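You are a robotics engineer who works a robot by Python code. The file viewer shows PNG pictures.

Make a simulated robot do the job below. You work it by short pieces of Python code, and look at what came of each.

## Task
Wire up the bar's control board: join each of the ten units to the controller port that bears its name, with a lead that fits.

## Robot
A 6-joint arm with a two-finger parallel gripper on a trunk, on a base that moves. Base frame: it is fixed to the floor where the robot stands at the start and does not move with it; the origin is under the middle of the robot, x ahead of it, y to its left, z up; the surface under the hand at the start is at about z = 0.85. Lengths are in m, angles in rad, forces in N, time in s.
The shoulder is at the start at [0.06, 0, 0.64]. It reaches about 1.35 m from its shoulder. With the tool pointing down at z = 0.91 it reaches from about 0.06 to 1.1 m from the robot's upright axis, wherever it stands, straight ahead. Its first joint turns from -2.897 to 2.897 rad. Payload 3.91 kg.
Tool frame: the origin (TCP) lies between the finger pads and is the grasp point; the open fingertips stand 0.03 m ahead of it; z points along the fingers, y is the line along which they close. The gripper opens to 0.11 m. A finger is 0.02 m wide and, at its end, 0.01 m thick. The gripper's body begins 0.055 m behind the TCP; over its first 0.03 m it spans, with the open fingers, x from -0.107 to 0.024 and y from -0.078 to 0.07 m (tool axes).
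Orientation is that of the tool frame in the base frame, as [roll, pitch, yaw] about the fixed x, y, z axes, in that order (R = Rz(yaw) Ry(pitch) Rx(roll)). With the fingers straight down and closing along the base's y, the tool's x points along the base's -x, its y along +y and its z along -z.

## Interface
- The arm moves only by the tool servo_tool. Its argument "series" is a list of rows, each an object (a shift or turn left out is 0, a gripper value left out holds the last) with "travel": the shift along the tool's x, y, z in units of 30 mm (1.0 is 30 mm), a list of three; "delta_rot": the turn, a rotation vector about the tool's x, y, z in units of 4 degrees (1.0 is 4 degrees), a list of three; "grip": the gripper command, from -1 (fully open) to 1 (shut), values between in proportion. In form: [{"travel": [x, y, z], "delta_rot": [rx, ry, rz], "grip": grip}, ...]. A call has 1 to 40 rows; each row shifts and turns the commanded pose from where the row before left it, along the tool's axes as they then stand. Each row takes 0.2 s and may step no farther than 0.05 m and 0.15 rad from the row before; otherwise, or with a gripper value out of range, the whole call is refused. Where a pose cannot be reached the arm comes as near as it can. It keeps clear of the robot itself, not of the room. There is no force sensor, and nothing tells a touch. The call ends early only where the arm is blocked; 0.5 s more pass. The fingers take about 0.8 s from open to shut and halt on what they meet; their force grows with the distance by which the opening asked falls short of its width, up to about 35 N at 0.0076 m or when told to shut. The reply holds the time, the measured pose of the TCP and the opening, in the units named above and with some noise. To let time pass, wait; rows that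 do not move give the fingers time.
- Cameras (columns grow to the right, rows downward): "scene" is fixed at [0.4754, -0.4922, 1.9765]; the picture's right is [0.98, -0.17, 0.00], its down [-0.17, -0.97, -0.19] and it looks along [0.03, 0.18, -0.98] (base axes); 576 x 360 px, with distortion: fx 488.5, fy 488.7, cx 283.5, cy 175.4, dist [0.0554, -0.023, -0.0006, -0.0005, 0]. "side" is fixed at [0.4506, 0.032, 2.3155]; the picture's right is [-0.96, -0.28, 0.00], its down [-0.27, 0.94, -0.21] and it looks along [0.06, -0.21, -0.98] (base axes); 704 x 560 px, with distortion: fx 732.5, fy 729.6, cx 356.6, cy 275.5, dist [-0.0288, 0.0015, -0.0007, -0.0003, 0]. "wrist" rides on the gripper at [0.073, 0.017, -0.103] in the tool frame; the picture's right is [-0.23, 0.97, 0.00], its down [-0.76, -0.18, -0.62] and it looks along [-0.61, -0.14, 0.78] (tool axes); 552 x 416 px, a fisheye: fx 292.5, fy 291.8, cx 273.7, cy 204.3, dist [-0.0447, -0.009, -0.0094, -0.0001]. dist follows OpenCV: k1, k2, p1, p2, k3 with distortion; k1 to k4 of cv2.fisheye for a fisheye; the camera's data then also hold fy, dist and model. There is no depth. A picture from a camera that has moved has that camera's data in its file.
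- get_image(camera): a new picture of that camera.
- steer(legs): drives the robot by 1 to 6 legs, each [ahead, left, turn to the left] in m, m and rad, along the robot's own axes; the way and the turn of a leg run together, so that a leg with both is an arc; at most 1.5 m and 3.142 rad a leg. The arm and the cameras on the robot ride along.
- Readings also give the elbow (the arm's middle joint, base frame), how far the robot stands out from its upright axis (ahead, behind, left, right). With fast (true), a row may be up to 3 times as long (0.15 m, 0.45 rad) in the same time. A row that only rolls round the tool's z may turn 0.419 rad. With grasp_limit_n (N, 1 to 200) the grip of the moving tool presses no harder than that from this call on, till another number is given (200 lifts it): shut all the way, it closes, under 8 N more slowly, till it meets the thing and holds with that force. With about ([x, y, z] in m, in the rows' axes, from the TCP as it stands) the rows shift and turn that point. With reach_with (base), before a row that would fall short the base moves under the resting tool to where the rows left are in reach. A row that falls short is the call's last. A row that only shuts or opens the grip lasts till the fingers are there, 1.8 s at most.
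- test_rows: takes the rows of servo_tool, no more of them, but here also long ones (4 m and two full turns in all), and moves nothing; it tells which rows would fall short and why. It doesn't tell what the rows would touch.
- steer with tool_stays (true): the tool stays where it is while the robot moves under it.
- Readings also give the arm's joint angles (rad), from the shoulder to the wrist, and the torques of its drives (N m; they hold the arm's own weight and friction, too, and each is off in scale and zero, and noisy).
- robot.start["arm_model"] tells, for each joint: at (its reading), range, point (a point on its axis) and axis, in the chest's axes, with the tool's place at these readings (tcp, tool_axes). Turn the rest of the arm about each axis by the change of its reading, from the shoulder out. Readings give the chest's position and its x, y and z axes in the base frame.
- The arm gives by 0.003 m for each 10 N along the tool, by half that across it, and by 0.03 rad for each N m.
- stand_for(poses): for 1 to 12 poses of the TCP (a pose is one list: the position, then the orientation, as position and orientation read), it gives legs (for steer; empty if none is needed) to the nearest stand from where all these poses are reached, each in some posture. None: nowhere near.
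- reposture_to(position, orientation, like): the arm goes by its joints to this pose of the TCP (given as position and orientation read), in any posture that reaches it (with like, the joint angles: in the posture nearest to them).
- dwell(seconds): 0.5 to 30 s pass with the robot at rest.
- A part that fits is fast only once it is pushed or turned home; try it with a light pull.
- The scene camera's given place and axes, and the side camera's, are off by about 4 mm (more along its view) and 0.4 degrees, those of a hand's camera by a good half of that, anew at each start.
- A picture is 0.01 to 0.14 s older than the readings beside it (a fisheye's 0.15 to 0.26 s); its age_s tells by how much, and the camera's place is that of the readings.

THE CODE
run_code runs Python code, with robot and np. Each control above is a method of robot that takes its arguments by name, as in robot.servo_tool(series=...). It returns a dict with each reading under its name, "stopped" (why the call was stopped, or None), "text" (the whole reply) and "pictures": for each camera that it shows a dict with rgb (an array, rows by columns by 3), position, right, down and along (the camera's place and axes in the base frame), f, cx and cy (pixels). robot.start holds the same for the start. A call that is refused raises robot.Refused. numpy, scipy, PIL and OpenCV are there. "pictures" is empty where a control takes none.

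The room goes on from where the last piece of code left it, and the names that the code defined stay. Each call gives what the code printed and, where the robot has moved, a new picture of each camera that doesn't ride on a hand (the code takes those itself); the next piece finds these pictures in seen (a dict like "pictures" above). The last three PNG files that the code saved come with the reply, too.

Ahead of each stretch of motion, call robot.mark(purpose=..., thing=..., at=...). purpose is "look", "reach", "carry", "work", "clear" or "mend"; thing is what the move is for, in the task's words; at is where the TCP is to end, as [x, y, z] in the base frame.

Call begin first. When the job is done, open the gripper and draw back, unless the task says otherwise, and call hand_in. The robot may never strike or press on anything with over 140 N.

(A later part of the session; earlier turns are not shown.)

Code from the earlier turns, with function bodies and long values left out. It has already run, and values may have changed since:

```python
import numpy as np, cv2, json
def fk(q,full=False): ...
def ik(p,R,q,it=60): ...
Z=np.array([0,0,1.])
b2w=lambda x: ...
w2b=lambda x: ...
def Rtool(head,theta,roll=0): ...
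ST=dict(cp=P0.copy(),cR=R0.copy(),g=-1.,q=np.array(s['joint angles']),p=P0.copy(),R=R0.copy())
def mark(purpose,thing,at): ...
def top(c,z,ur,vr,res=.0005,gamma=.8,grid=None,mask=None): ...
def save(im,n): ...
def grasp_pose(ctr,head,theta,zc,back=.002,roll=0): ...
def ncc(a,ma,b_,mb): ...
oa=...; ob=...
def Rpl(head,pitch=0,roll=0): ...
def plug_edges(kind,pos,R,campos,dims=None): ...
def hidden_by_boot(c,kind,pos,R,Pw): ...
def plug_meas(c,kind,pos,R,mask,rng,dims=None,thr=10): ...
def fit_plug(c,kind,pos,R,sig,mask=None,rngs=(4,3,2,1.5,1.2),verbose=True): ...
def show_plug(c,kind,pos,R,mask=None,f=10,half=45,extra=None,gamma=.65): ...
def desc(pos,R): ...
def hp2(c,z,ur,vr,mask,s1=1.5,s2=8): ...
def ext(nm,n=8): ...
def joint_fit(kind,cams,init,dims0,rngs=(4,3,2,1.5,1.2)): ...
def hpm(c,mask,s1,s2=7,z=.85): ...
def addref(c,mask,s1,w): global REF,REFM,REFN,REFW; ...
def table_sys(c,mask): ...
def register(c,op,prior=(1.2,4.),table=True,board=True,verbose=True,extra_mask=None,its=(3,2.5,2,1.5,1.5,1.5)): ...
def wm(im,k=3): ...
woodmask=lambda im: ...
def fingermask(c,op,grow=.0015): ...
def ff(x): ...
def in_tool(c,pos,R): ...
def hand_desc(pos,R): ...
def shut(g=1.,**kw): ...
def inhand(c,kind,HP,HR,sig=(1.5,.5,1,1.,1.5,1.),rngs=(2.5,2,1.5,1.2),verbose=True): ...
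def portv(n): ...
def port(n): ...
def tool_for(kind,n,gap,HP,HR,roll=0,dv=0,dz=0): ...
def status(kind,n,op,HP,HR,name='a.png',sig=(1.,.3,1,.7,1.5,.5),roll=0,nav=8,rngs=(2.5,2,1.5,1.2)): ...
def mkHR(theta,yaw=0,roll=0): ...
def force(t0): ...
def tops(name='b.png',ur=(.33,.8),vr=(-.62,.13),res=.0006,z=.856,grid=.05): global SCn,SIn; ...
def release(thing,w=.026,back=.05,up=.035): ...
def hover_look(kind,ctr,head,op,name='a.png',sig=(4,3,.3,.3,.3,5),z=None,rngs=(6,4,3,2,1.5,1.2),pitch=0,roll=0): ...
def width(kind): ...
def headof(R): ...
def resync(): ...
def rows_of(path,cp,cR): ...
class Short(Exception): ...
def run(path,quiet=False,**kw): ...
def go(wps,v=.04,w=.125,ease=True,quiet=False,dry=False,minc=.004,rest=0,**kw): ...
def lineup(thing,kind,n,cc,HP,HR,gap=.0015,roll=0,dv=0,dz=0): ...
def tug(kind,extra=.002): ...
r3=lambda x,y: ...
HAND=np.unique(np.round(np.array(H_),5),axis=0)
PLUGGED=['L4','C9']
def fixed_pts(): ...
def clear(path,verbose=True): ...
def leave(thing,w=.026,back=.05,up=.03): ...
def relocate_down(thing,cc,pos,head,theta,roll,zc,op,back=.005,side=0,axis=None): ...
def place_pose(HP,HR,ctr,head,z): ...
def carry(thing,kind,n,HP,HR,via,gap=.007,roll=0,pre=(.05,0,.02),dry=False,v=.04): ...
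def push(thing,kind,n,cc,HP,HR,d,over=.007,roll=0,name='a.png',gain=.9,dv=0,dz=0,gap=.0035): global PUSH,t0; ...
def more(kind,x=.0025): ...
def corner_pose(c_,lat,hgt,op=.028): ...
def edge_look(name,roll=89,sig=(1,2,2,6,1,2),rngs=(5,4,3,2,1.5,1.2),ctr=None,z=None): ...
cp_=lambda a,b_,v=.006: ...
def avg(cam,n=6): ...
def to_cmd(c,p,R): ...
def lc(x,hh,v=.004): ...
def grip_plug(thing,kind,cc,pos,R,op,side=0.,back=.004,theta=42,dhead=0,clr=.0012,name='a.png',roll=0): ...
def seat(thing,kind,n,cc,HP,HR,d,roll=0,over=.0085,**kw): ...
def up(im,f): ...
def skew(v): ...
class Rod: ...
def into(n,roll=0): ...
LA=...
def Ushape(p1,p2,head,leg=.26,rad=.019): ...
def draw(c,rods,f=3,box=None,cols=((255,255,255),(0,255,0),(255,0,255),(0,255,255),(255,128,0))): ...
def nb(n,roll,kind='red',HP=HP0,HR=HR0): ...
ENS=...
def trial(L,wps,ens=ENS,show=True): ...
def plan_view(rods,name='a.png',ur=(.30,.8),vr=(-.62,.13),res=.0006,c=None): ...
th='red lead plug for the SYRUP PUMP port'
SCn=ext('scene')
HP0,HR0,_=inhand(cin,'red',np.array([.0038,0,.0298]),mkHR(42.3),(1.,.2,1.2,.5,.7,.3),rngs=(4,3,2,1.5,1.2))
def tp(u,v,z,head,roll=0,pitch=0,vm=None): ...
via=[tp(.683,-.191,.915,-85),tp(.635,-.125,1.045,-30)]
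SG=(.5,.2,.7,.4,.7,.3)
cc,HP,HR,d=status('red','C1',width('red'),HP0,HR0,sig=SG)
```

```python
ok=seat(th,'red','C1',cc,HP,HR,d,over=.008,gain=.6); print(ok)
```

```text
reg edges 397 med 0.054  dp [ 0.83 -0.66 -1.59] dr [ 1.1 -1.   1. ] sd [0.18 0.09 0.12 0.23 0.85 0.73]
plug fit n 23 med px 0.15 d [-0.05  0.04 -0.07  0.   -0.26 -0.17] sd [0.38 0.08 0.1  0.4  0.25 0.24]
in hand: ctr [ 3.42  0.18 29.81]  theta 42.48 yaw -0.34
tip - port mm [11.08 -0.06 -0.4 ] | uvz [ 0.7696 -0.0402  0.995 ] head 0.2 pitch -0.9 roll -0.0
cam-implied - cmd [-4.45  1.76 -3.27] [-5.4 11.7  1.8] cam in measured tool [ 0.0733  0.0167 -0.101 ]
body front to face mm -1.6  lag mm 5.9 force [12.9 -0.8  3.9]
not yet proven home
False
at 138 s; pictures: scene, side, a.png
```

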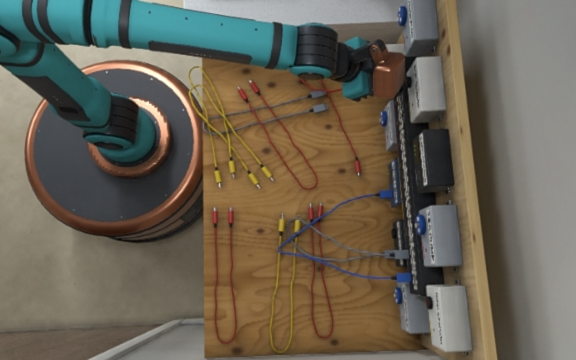

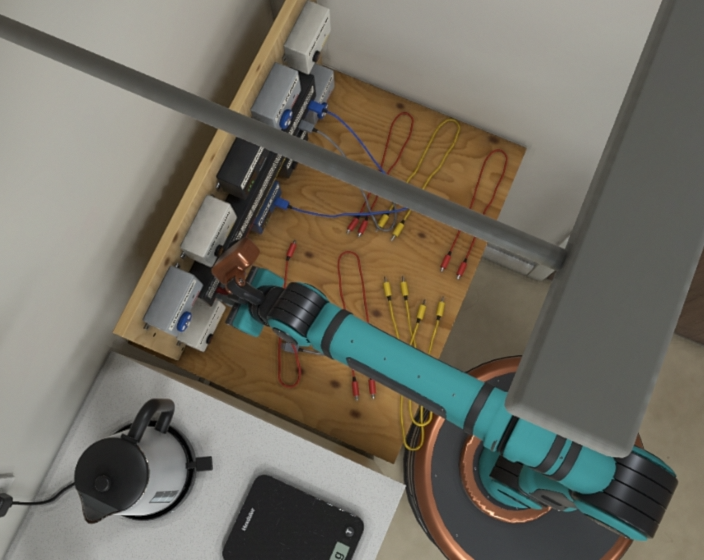

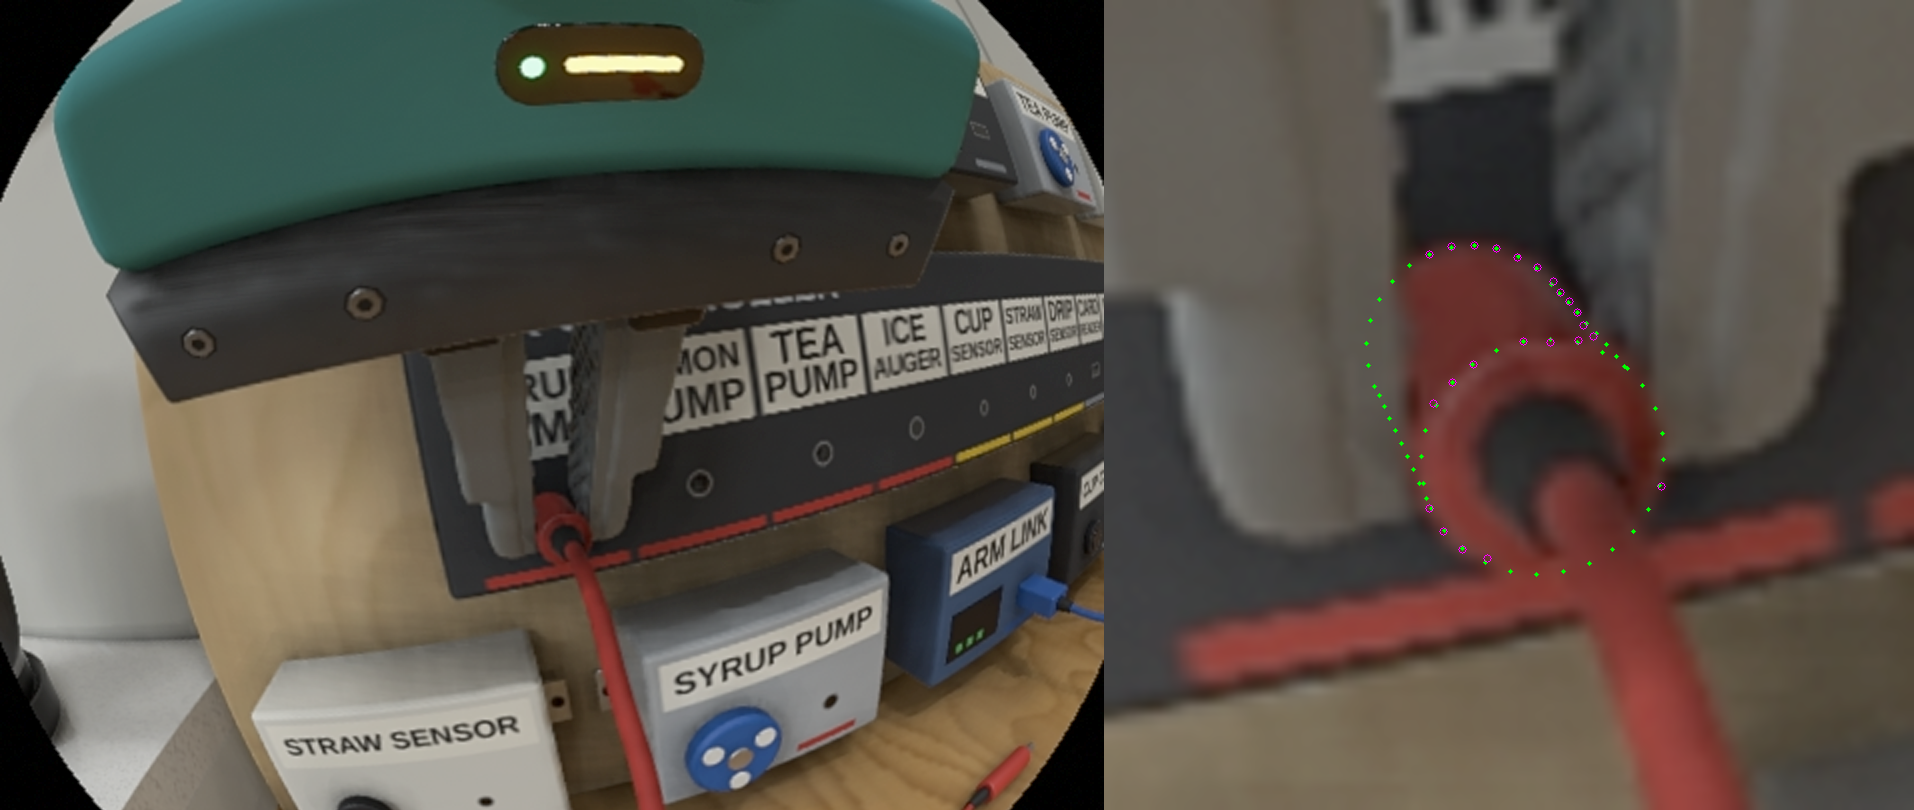

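```python
adv=more('red',.002)
if adv<.0007: c=tug('red',.0025)
```

```text
advanced mm 0.2 lag 7.7 force [18.2 -0.1  4.9]
light pull: hand came back -0.2 mm force [-11.5  -0.3   1.4]
at 140 s; pictures: scene, side
```

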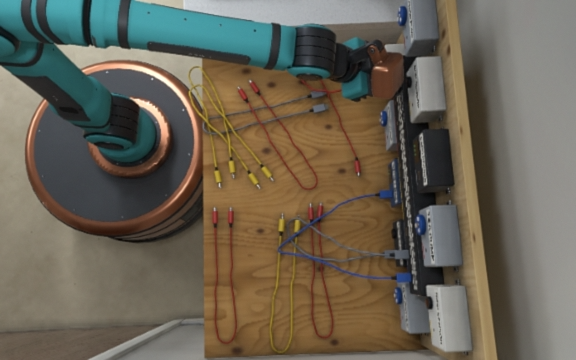

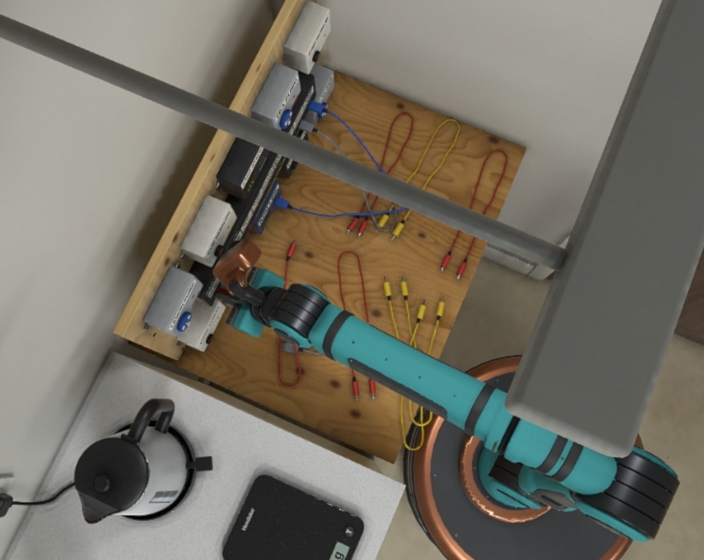

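```python
PLUGGED.append('C1'); tops('b.png',ur=(.55,.8),vr=(-.30,.13),res=.0004,grid=.02)
c=avg('wrist',8); cc=register(c,width('red'),prior=(1.5,5),table=False)
pos,R=fit_plug(cc,'red',b2w([.717,-.196,.8566]),Rpl(-85),(6,6,.3,.3,.3,10),None,(6,4,3,2,1.5,1.2)); print(desc(pos,R))
```

```text
reg edges 398 med 0.055  dp [ 0.14 -1.33  0.82] dr [ 0.9  4.2 -1.7] sd [0.17 0.09 0.12 0.22 0.85 0.72]
plug fit n 52 med px 0.21 d [-6.82 -1.3  -0.02 -0.   -0.17 -1.3 ] sd [0.33 0.16 0.29 0.3  0.27 0.58]
uvz [ 0.7151 -0.1893  0.8566] head -86.3 pitch 0.2 roll -0.0
at 140 s; pictures: b.png
```

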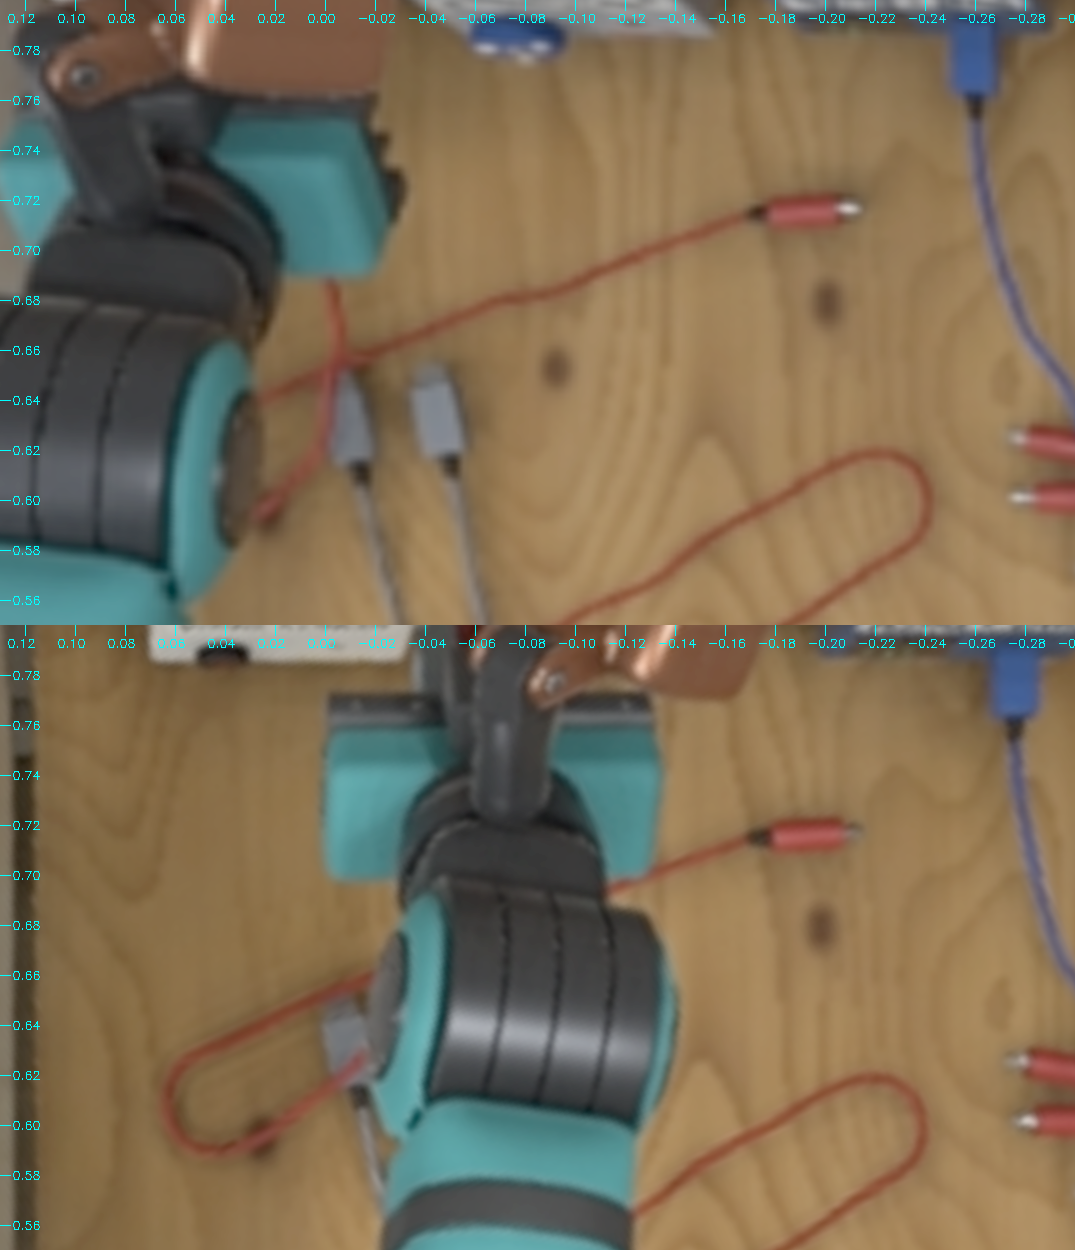

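```python
print(HAND[HAND[:,3]>.009].round(3))
if not (np.abs(HAND[:,2]+.205)<.001).any(): HAND=np.vstack([HAND,[0,0,-.205,.055],[0,0,-.165,.042]])
op=.025; th2='red lead plug for the SYRUP PUMP unit'
p,R=grasp_pose((.7152,-.190),-84,42,.851+.038,back=.004,roll=4)
leave('red lead plug in the SYRUP PUMP port',.025)
wp=[(b2w([.675,-.16,1.03]),Rtool(-45,42),None),(p+b2w([-.012,-.04,.028]),R,None),(p,R,None,.02)]
go(wp,dry=True,rest=2)
```

```text
[[-0.09   0.    -0.137  0.015]
 [-0.072 -0.062 -0.064  0.01 ]
 [-0.06   0.    -0.135  0.012]
 [ 0.     0.    -0.205  0.067]
 [ 0.     0.    -0.15   0.042]
 [ 0.     0.    -0.125  0.04 ]]
opening 0.0252 t 141.0 None
rows 19 max dq 0.22 min|q6| 0.58 bad 0 q end [ 0.18  0.1   0.    1.87 -0.92  1.15  1.84]
clear wall 0.379 table 0.068 face 0.020 counter 0.088 plugs/knobs 0.015
every row is in reach
at 143 s; pictures: scene, side
```

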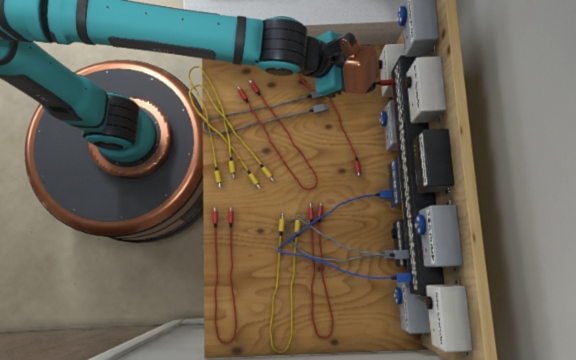

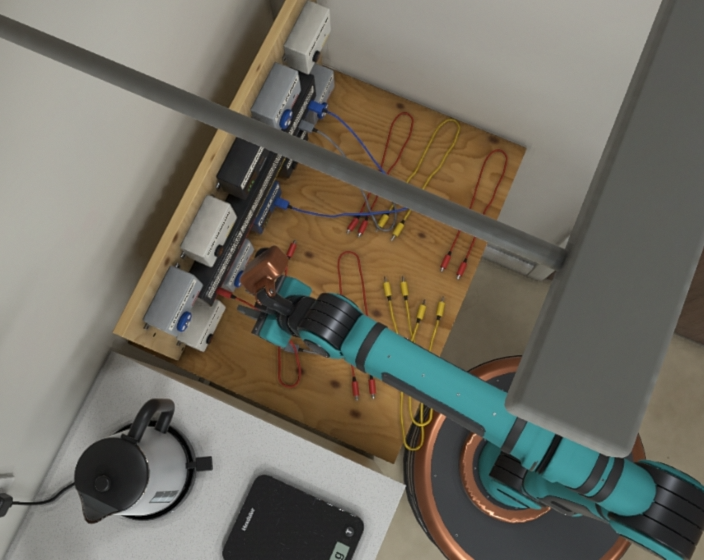

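```python
p,R=grasp_pose((.7152,-.190),-84,42,.851+.038,back=.004,roll=5)
wp=[(b2w([.675,-.16,1.03]),Rtool(-45,42),None),(p+b2w([-.012,-.04,.028]),R,None),(p,R,None,.02)]
mark('reach',th2,p-Z*.036); go(wp,rest=2)
cc,pos,R=hover_look('red',(.715,-.19),-87,op,sig=(6,8,.3,.3,.3,8)); tops('b.png',ur=(.55,.8),vr=(-.30,.13),res=.0004,grid=.02)
```

```text
rows 19 max dq 0.22 min|q6| 0.58 bad 0 q end [ 0.18  0.1   0.    1.88 -0.93  1.14  1.86]
clear wall 0.378 table 0.069 face 0.021 counter 0.088 plugs/knobs 0.017
t 146.7 tcp(b) [ 0.7118 -0.1707  0.9164] err mm [ 1.   0.1 -0. ] rot mrad [-6.4 -4.4 -4.3] open 0.0252
reg wood 11290 ncc 0.70  dp [-0.75 -0.01 -0.55] dr [-2.1 -1.6  1.3] sd [0.2  0.17 0.16 0.53 0.59 0.93]
cam-implied - cmd [ 1.09  0.42 -0.13] [-9.5 -5.1 -1.8] cam in measured tool [ 0.0735  0.0166 -0.103 ]
plug fit n 47 med px 0.12 d [ 4.28  1.15 -0.34 -0.    0.41  0.75] sd [0.5  0.04 0.23 0.3  0.25 0.21]
uvz [ 0.7164 -0.1942  0.8559] head -86.2 pitch -0.4 roll -0.0
at 147 s; pictures: scene, side, a.png, b.png
```

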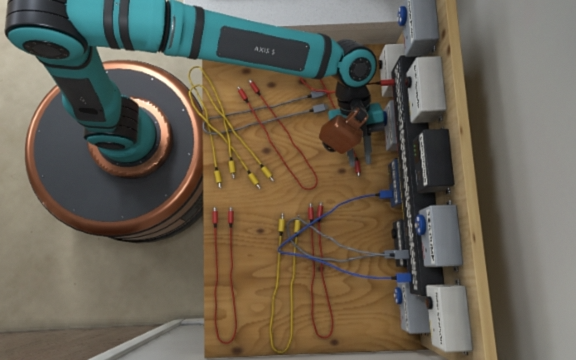

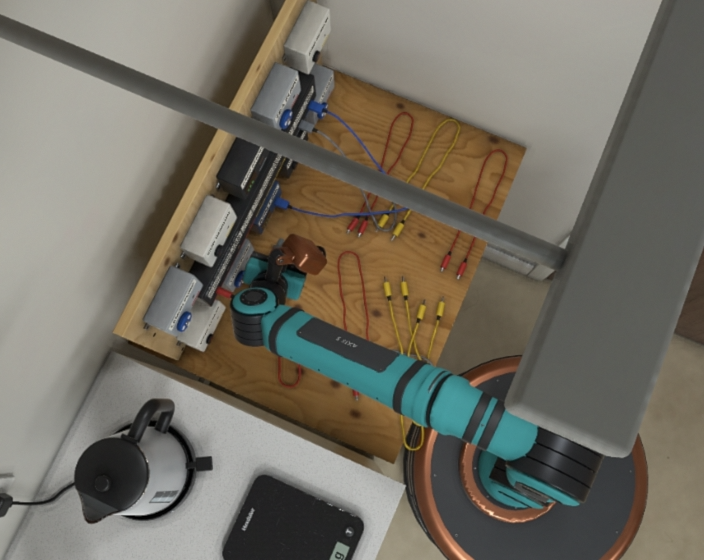

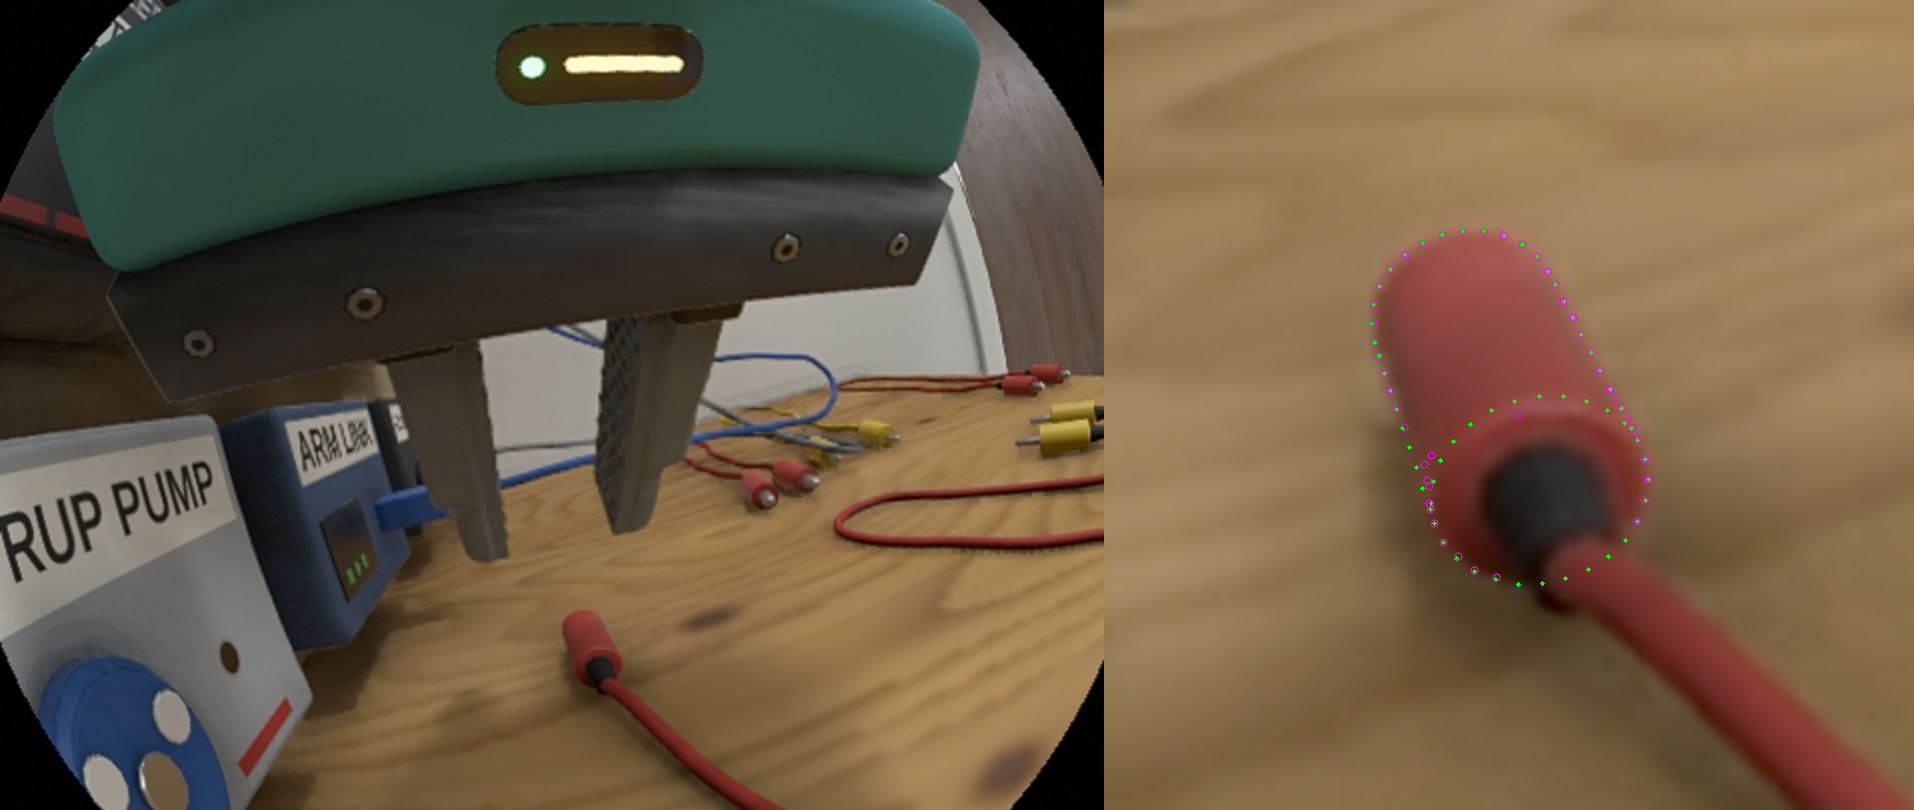

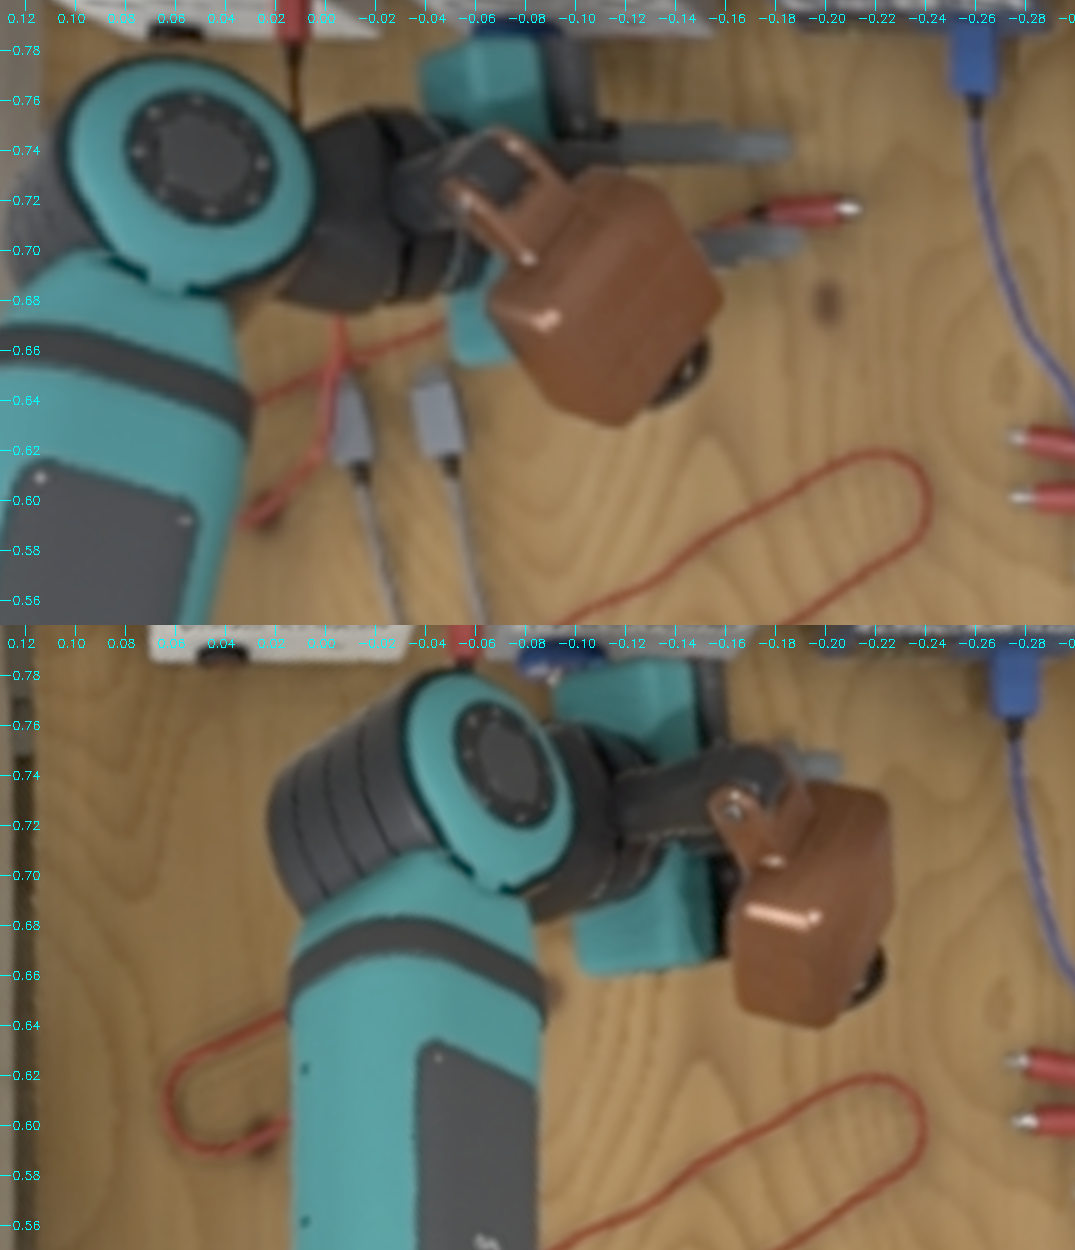

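```python
def wrist_gap(p,R,rad=.044,hl=.058):
    q,e=ik(p,R,ST['q']); pp,RR,pts,axs=fk(q,True); ctr=w2b(pts[4]); ax=w2b(axs[4]); F=fixed_pts(); dlt=F[:,:3]-ctr; a=dlt@ax; rr=np.linalg.norm(dlt-a[:,None]*ax,axis=1)
    d=np.hypot(np.maximum(np.abs(a)-hl,0),np.maximum(rr-rad,0))-F[:,3]; return ctr.round(3),ax.round(2),d.min().round(4)
for dh,ro in((2.2,5),(3.5,6)):
    pg,Rg=grasp_pose((.7164,-.193),-86.2+dh,42,.8526,back=.003,roll=ro); print(wrist_gap(pg,Rg)); clear([(pg,Rg,0)])
```

```text
(array([ 0.684, -0.025,  1.017]), array([-0.34,  0.6 , -0.73]), np.float64(0.0176))
clear wall 0.412 table 0.032 face 0.020 counter 0.089 plugs/knobs -0.004
(array([ 0.678, -0.026,  1.016]), array([-0.34,  0.59, -0.73]), np.float64(0.0232))
clear wall 0.410 table 0.032 face 0.022 counter 0.090 plugs/knobs 0.002
at 147 s; pictures: none, as the robot has not moved
```

```python
iw=int(np.where(np.abs(HAND[:,2]+.205)<.001)[0][0]); HAND[iw,3]=.055
pos=b2w([.7164,-.193,.8564])
HP0,HR0=grip_plug(th2,'red',cc,pos,R,op,back=.003,dhead=2.8,clr=.0021,roll=5,name='a.png')
```

```text
opening 0.0111 t 148.6 None
plug fit n 18 med px 0.27 d [0.71 0.1  0.95 0.   0.35 0.06] sd [0.85 0.11 0.21 0.5  0.36 0.26]
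in hand: ctr [ 3.92  0.1  29.52]  theta 41.95 yaw 0.06
expected [ 5.1  0.  29.6]
at 149 s; pictures: scene, side, a.png
```

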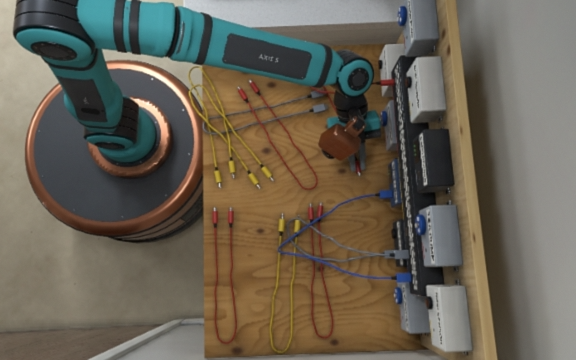

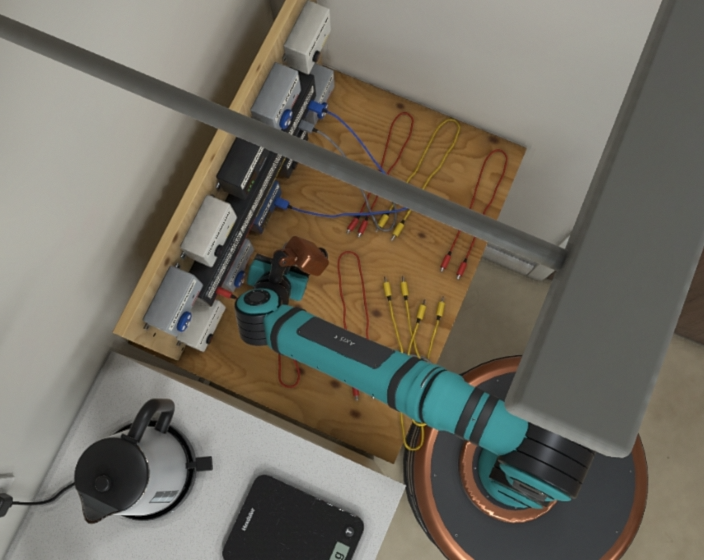

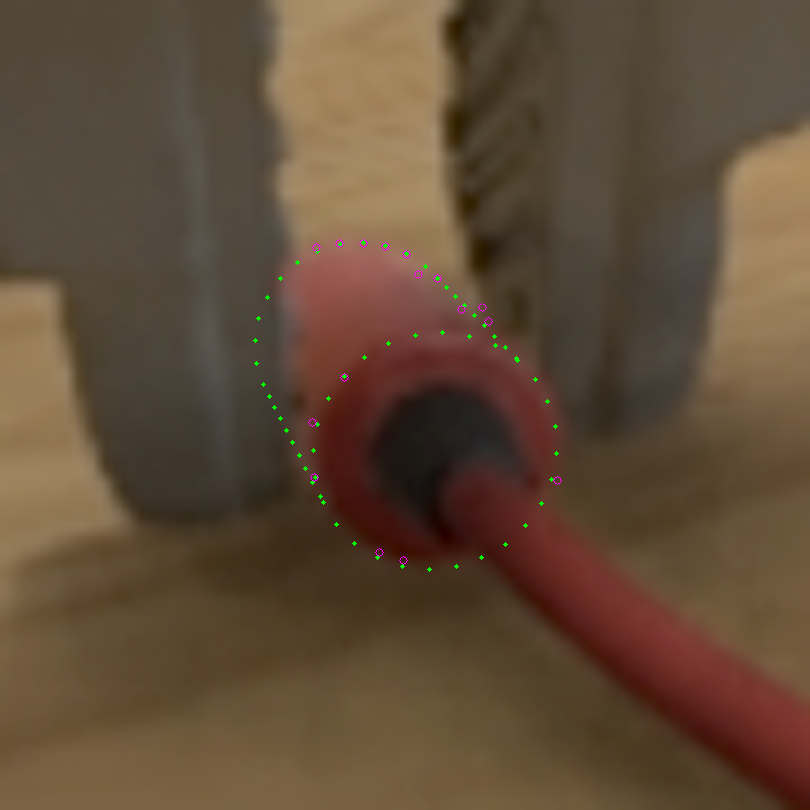

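```python
base=trial(LA,[(.683,-.191,.915,-85),(.635,-.125,1.045,-30)]+into('C1'),[dict(Lg=.08,Wp=.3,mu=.3),dict(Lg=.09,Wp=.2,mu=.45)])
def second(base,start,wps):
    out=[]
    for r in base:
        r=r.copy(); r.flip(); r.grab(); r.move([start]+wps); out.append(r); print('tip',r.X[15].round(3),'legs at u=.63:',[r.X[i+np.argmin(np.abs(r.X[i:i+15,0]-.63))].round(3).tolist() for i in(0,15)])
    return out
st=(.716,-.193,.857,-86)
oa=second(base,st,[(.70,-.22,.90,-75),(.66,-.19,.94,-20)]+into('L2'))
ob=second(base,st,[(.70,-.22,.91,-75),(.65,-.23,1.02,-30),(.63,-.17,1.0,0)]+into('L2'))
oc=second(base,st,[(.70,-.22,.91,-75),(.66,-.23,1.10,-30),(.63,-.17,1.05,0)]+into('L2'))
plan_view(oa+ob+oc,ur=(.45,.8),vr=(-.35,.13),res=.0004,c=SCn)
```

```text
Traceback (most recent call last):
  File "code91", line 1, in <module>
    base=trial(LA,[(.683,-.191,.915,-85),(.635,-.125,1.045,-30)]+into('C1'),[dict(Lg=.08,Wp=.3,mu=.3),dict(Lg=.09,Wp=.2,mu=.45)])
  File "code71", line 18, in trial
    if show: print(' ; '.join('%.3f %.3f z%.3f h%d'%tuple(r.other()[:4]) for r in out),' tip',out[2].X[15].round(2))
                                                                                              ~~~^^^
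IndexError: list index out of range
at 149 s; pictures: none, as the robot has not moved
```

```python
def trial(L,wps,ens=ENS,show=True):
    out=[]
    for e in ens:
        r=Rod(L,**e); r.grab(); r.move(wps); out.append(r)
    if show: print(' ; '.join('%.3f %.3f z%.3f h%d'%tuple(r.other()[:4]) for r in out),' tips',[r.X[15].round(2).tolist() for r in out])
    return out
base=trial(LA,[(.683,-.191,.915,-85),(.635,-.125,1.045,-30)]+into('C1'),[dict(Lg=.08,Wp=.3,mu=.3),dict(Lg=.09,Wp=.2,mu=.45)])
def second(base,start,wps):
    out=[]
    for r in base:
        r=r.copy(); r.flip(); r.grab(); r.move([start]+wps); out.append(r); print('tip',r.X[15].round(3),'legs at u=.63:',[r.X[i+np.argmin(np.abs(r.X[i:i+15,0]-.63))].round(3).tolist() for i in(0,15)])
    return out
st=(.716,-.193,.857,-86)
oa=second(base,st,[(.70,-.22,.90,-75),(.66,-.19,.94,-20)]+into('L2'))
ob=second(base,st,[(.70,-.22,.91,-75),(.65,-.23,1.02,-30),(.63,-.17,1.0,0)]+into('L2'))
oc=second(base,st,[(.70,-.22,.91,-75),(.66,-.23,1.10,-30),(.63,-.17,1.05,0)]+into('L2'))
plan_view(oa+ob+oc,ur=(.45,.8),vr=(-.35,.13),res=.0004,c=SCn)
```

```text
0.738 -0.191 z0.856 h-75 ; 0.742 -0.190 z0.856 h-68  tips [[0.62, 0.06, 0.85], [0.61, 0.06, 0.85]]
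tip [0.584 0.05  0.852] legs at u=.63: [[0.631, 0.001, 0.852], [0.626, -0.015, 0.878]]
tip [0.583 0.05  0.852] legs at u=.63: [[0.63, 0.001, 0.852], [0.634, -0.022, 0.895]]
tip [0.563 0.029 0.852] legs at u=.63: [[0.627, -0.025, 0.852], [0.635, -0.028, 0.891]]
tip [0.563 0.03  0.852] legs at u=.63: [[0.626, -0.025, 0.852], [0.631, -0.028, 0.896]]
tip [ 0.533 -0.085  0.852] legs at u=.63: [[0.637, -0.07, 0.853], [0.628, -0.064, 0.9]]
tip [ 0.53  -0.036  0.853] legs at u=.63: [[0.636, -0.072, 0.855], [0.623, -0.046, 0.904]]
at 149 s; pictures: a.png
```

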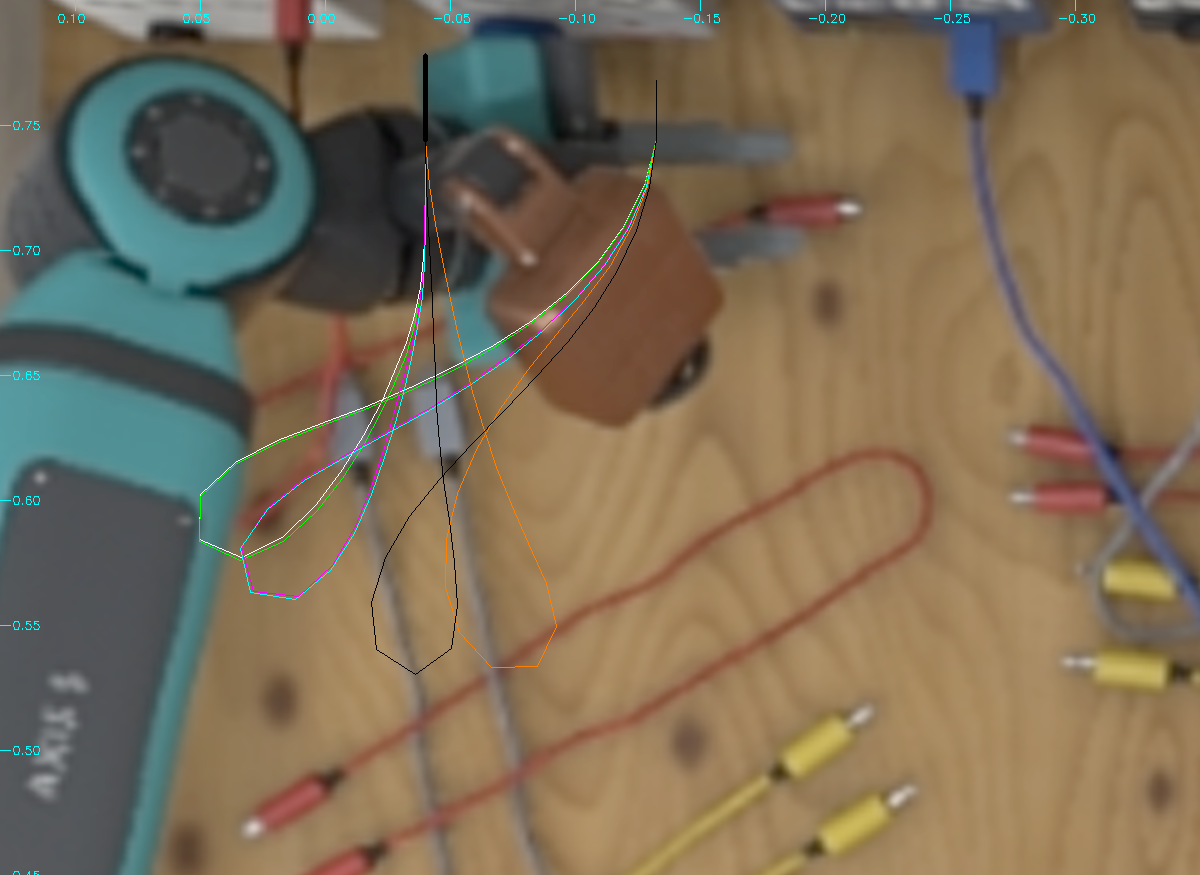

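```python
TR=[]
_step=Rod.step
def step_rec(s,*a,**k):
    _step(s,*a,**k); TR.append(s.X.copy())
Rod.step=step_rec
def low_trace(name,rods,c=None,ur=(.45,.8),vr=(-.35,.13),res=.0005,zl=.863):
    im=np.ascontiguousarray(top(c or SCn,.856,ur,vr,res,.7,grid=.05)); n=len(TR)
    for k,X in enumerate(TR[::2]):
        Y=np.vstack([X[:-1]*(1-t)+X[1:]*t for t in(0,.5)])
        for q in Y[Y[:,2]<zl]: cv2.circle(im,(int((vr[1]-q[1])/res),int((ur[1]-q[0])/res)),1,(int(510*k/n),255-int(510*k/n),255),-1)
    for r in rods: cv2.polylines(im,[np.c_[(vr[1]-r.X[:,1])/res,(ur[1]-r.X[:,0])/res].astype(np.int32)],False,(255,255,255),2)
    return im
ims=[]
for wps in ([(.71,-.21,.91,-80),(.70,-.20,1.12,-50),(.66,-.24,1.10,-10),(.66,-.22,.95,0)],[(.71,-.21,.91,-80),(.69,-.19,1.17,-40),(.66,-.25,1.10,0),(.67,-.21,.94,0)]):
    for r in base:
        TR.clear(); o=second([r],st,wps+into('L2')); ims.append(low_trace('a',o))
save(np.vstack([np.hstack(ims[:2]),np.hstack(ims[2:])]),'a.png')
```

```text
tip [ 0.534 -0.09   0.853] legs at u=.63: [[0.637, -0.07, 0.853], [0.628, -0.066, 0.9]]
tip [0.563 0.03  0.852] legs at u=.63: [[0.627, -0.025, 0.852], [0.631, -0.028, 0.896]]
tip [ 0.538 -0.103  0.853] legs at u=.63: [[0.636, -0.071, 0.853], [0.629, -0.071, 0.9]]
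tip [0.563 0.03  0.852] legs at u=.63: [[0.627, -0.025, 0.852], [0.631, -0.028, 0.896]]
at 149 s; pictures: a.png
```

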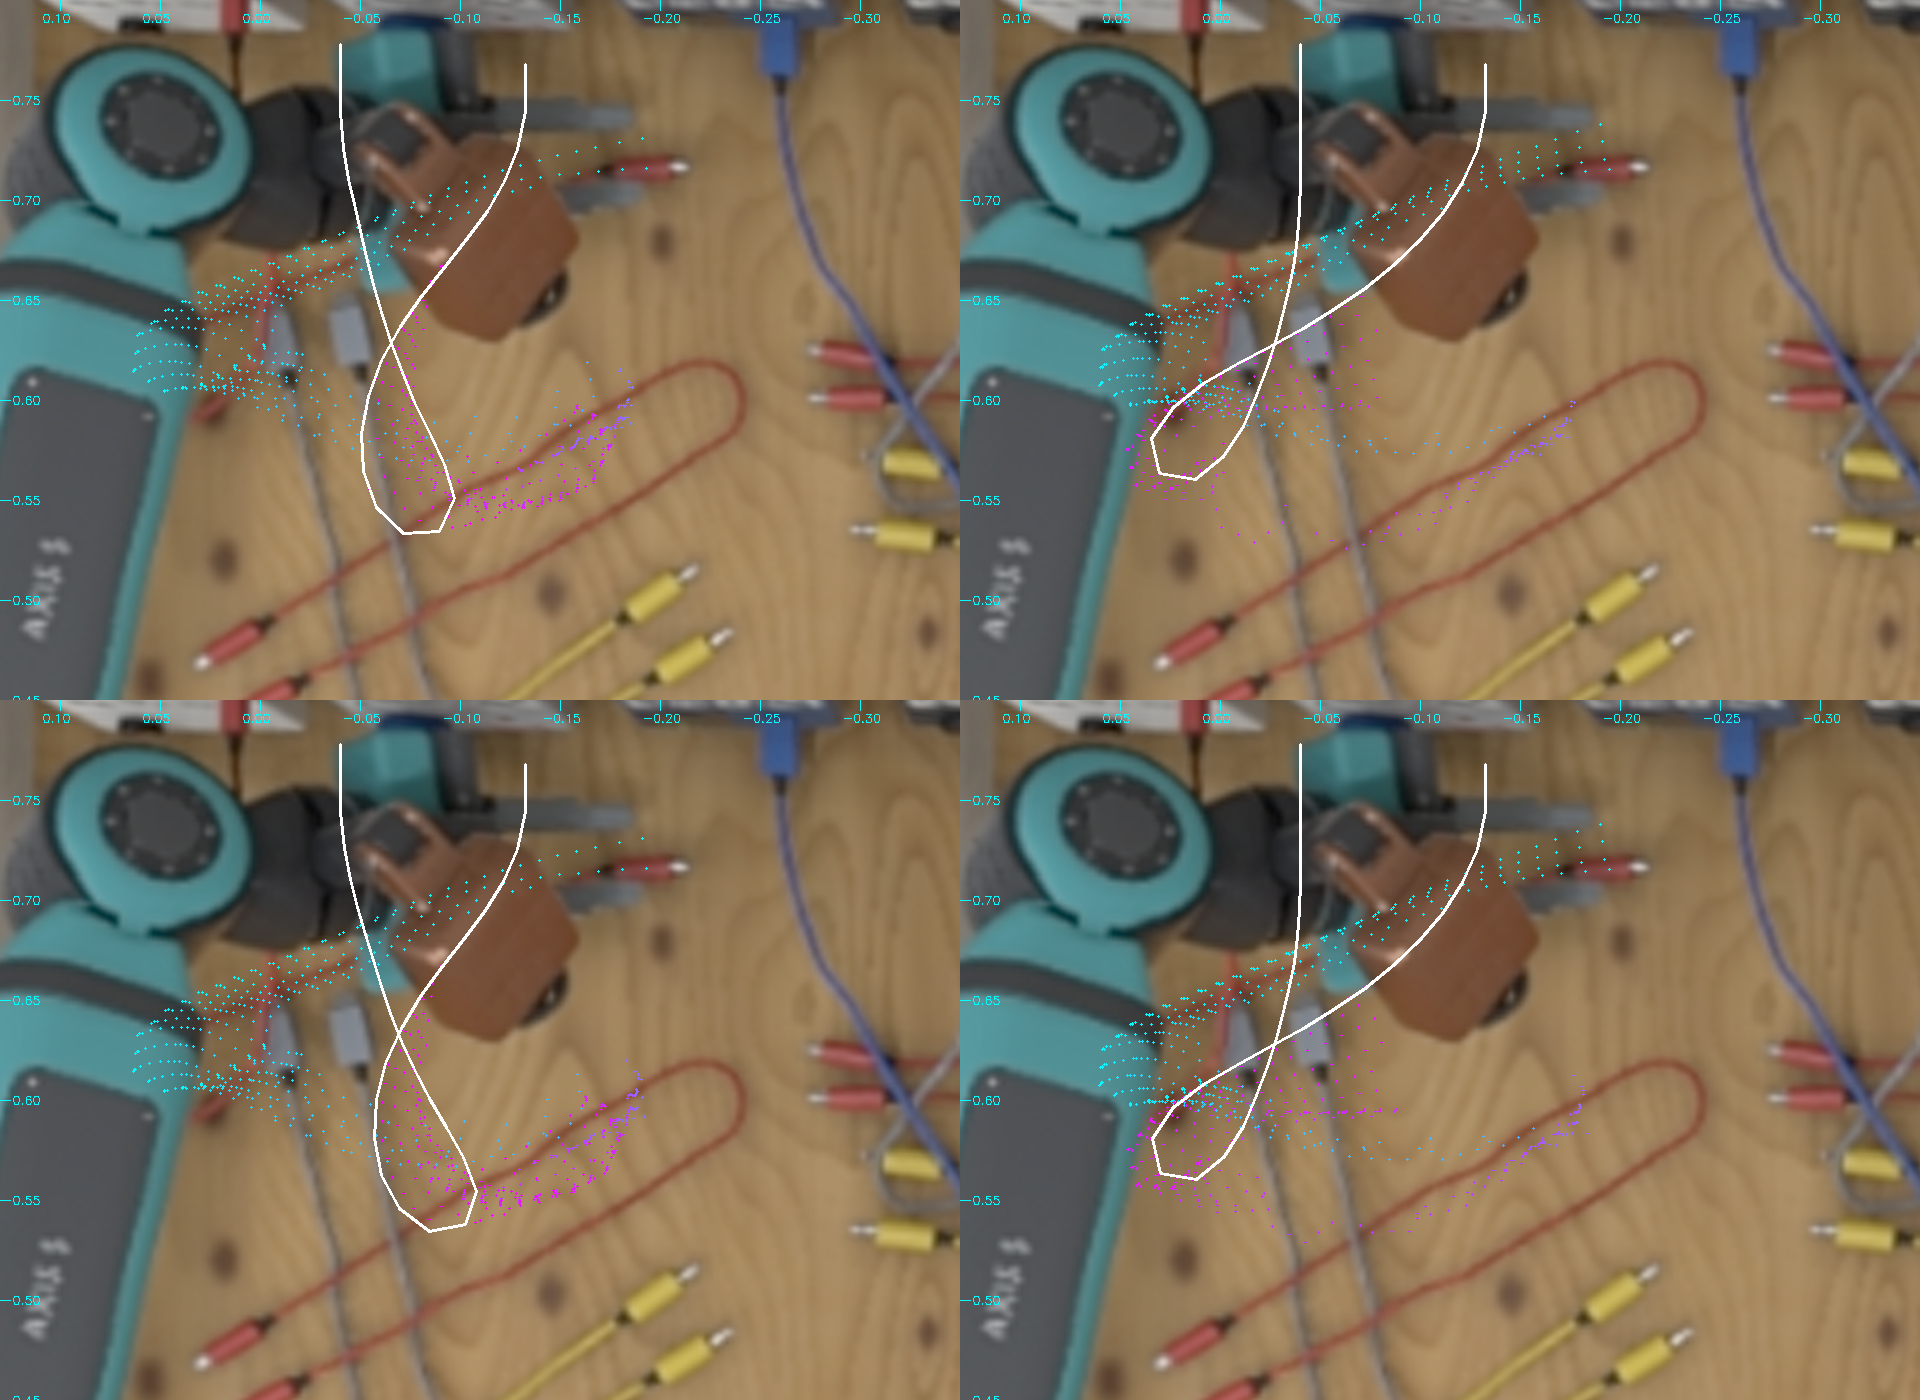

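```python
BIAS=np.array([.0003,.0012,-.002])
via=[tp(.711,-.20,.888,-80,3),tp(.712,-.19,.903,-42)]
carry(th2,'red','L2',HP0,HR0,via,gap=.006,pre=(.028,-.02,.008),v=.03)
HAND[iw,3]=.067
cc,HP,HR,d=status('red','L2',width('red'),HP0,HR0,sig=SG); tops('b.png',ur=(.45,.8),vr=(-.35,.13),res=.0005)
```

```text
rows 19 max dq 0.42 min|q6| 0.34 bad 0 q end [ 0.4  -0.04  0.    2.03  0.54  0.39 -0.69]
clear wall 0.357 table 0.035 face 0.022 counter 0.107 plugs/knobs 0.011
t 152.5 tcp(b) [ 0.7325 -0.1338  0.9195] err mm [-0.3  0.2 -1.2] rot mrad [-4.4 -4.4 -2.5] open 0.0111
reg edges 205 med 0.050  dp [ 0.74 -0.91 -0.38] dr [-0.6  0.4  0.2] sd [0.14 0.17 0.46 0.36 2.59 0.84]
plug fit n 23 med px 0.25 d [ 0.26  0.16 -0.45  0.    0.28  0.31] sd [0.46 0.1  0.13 0.4  0.33 0.26]
in hand: ctr [ 4.08  0.26 30.01]  theta 41.67 yaw 0.37
tip - port mm [-5.53 -0.52 -0.85] | uvz [ 0.753  -0.1334  0.8951] head 0.4 pitch 0.1 roll -0.2
cam-implied - cmd [ 0.37  0.41 -2.55] [-2.8 -6.2  1. ] cam in measured tool [ 0.0737  0.0166 -0.1015]
at 153 s; pictures: scene, side, a.png, b.png
```

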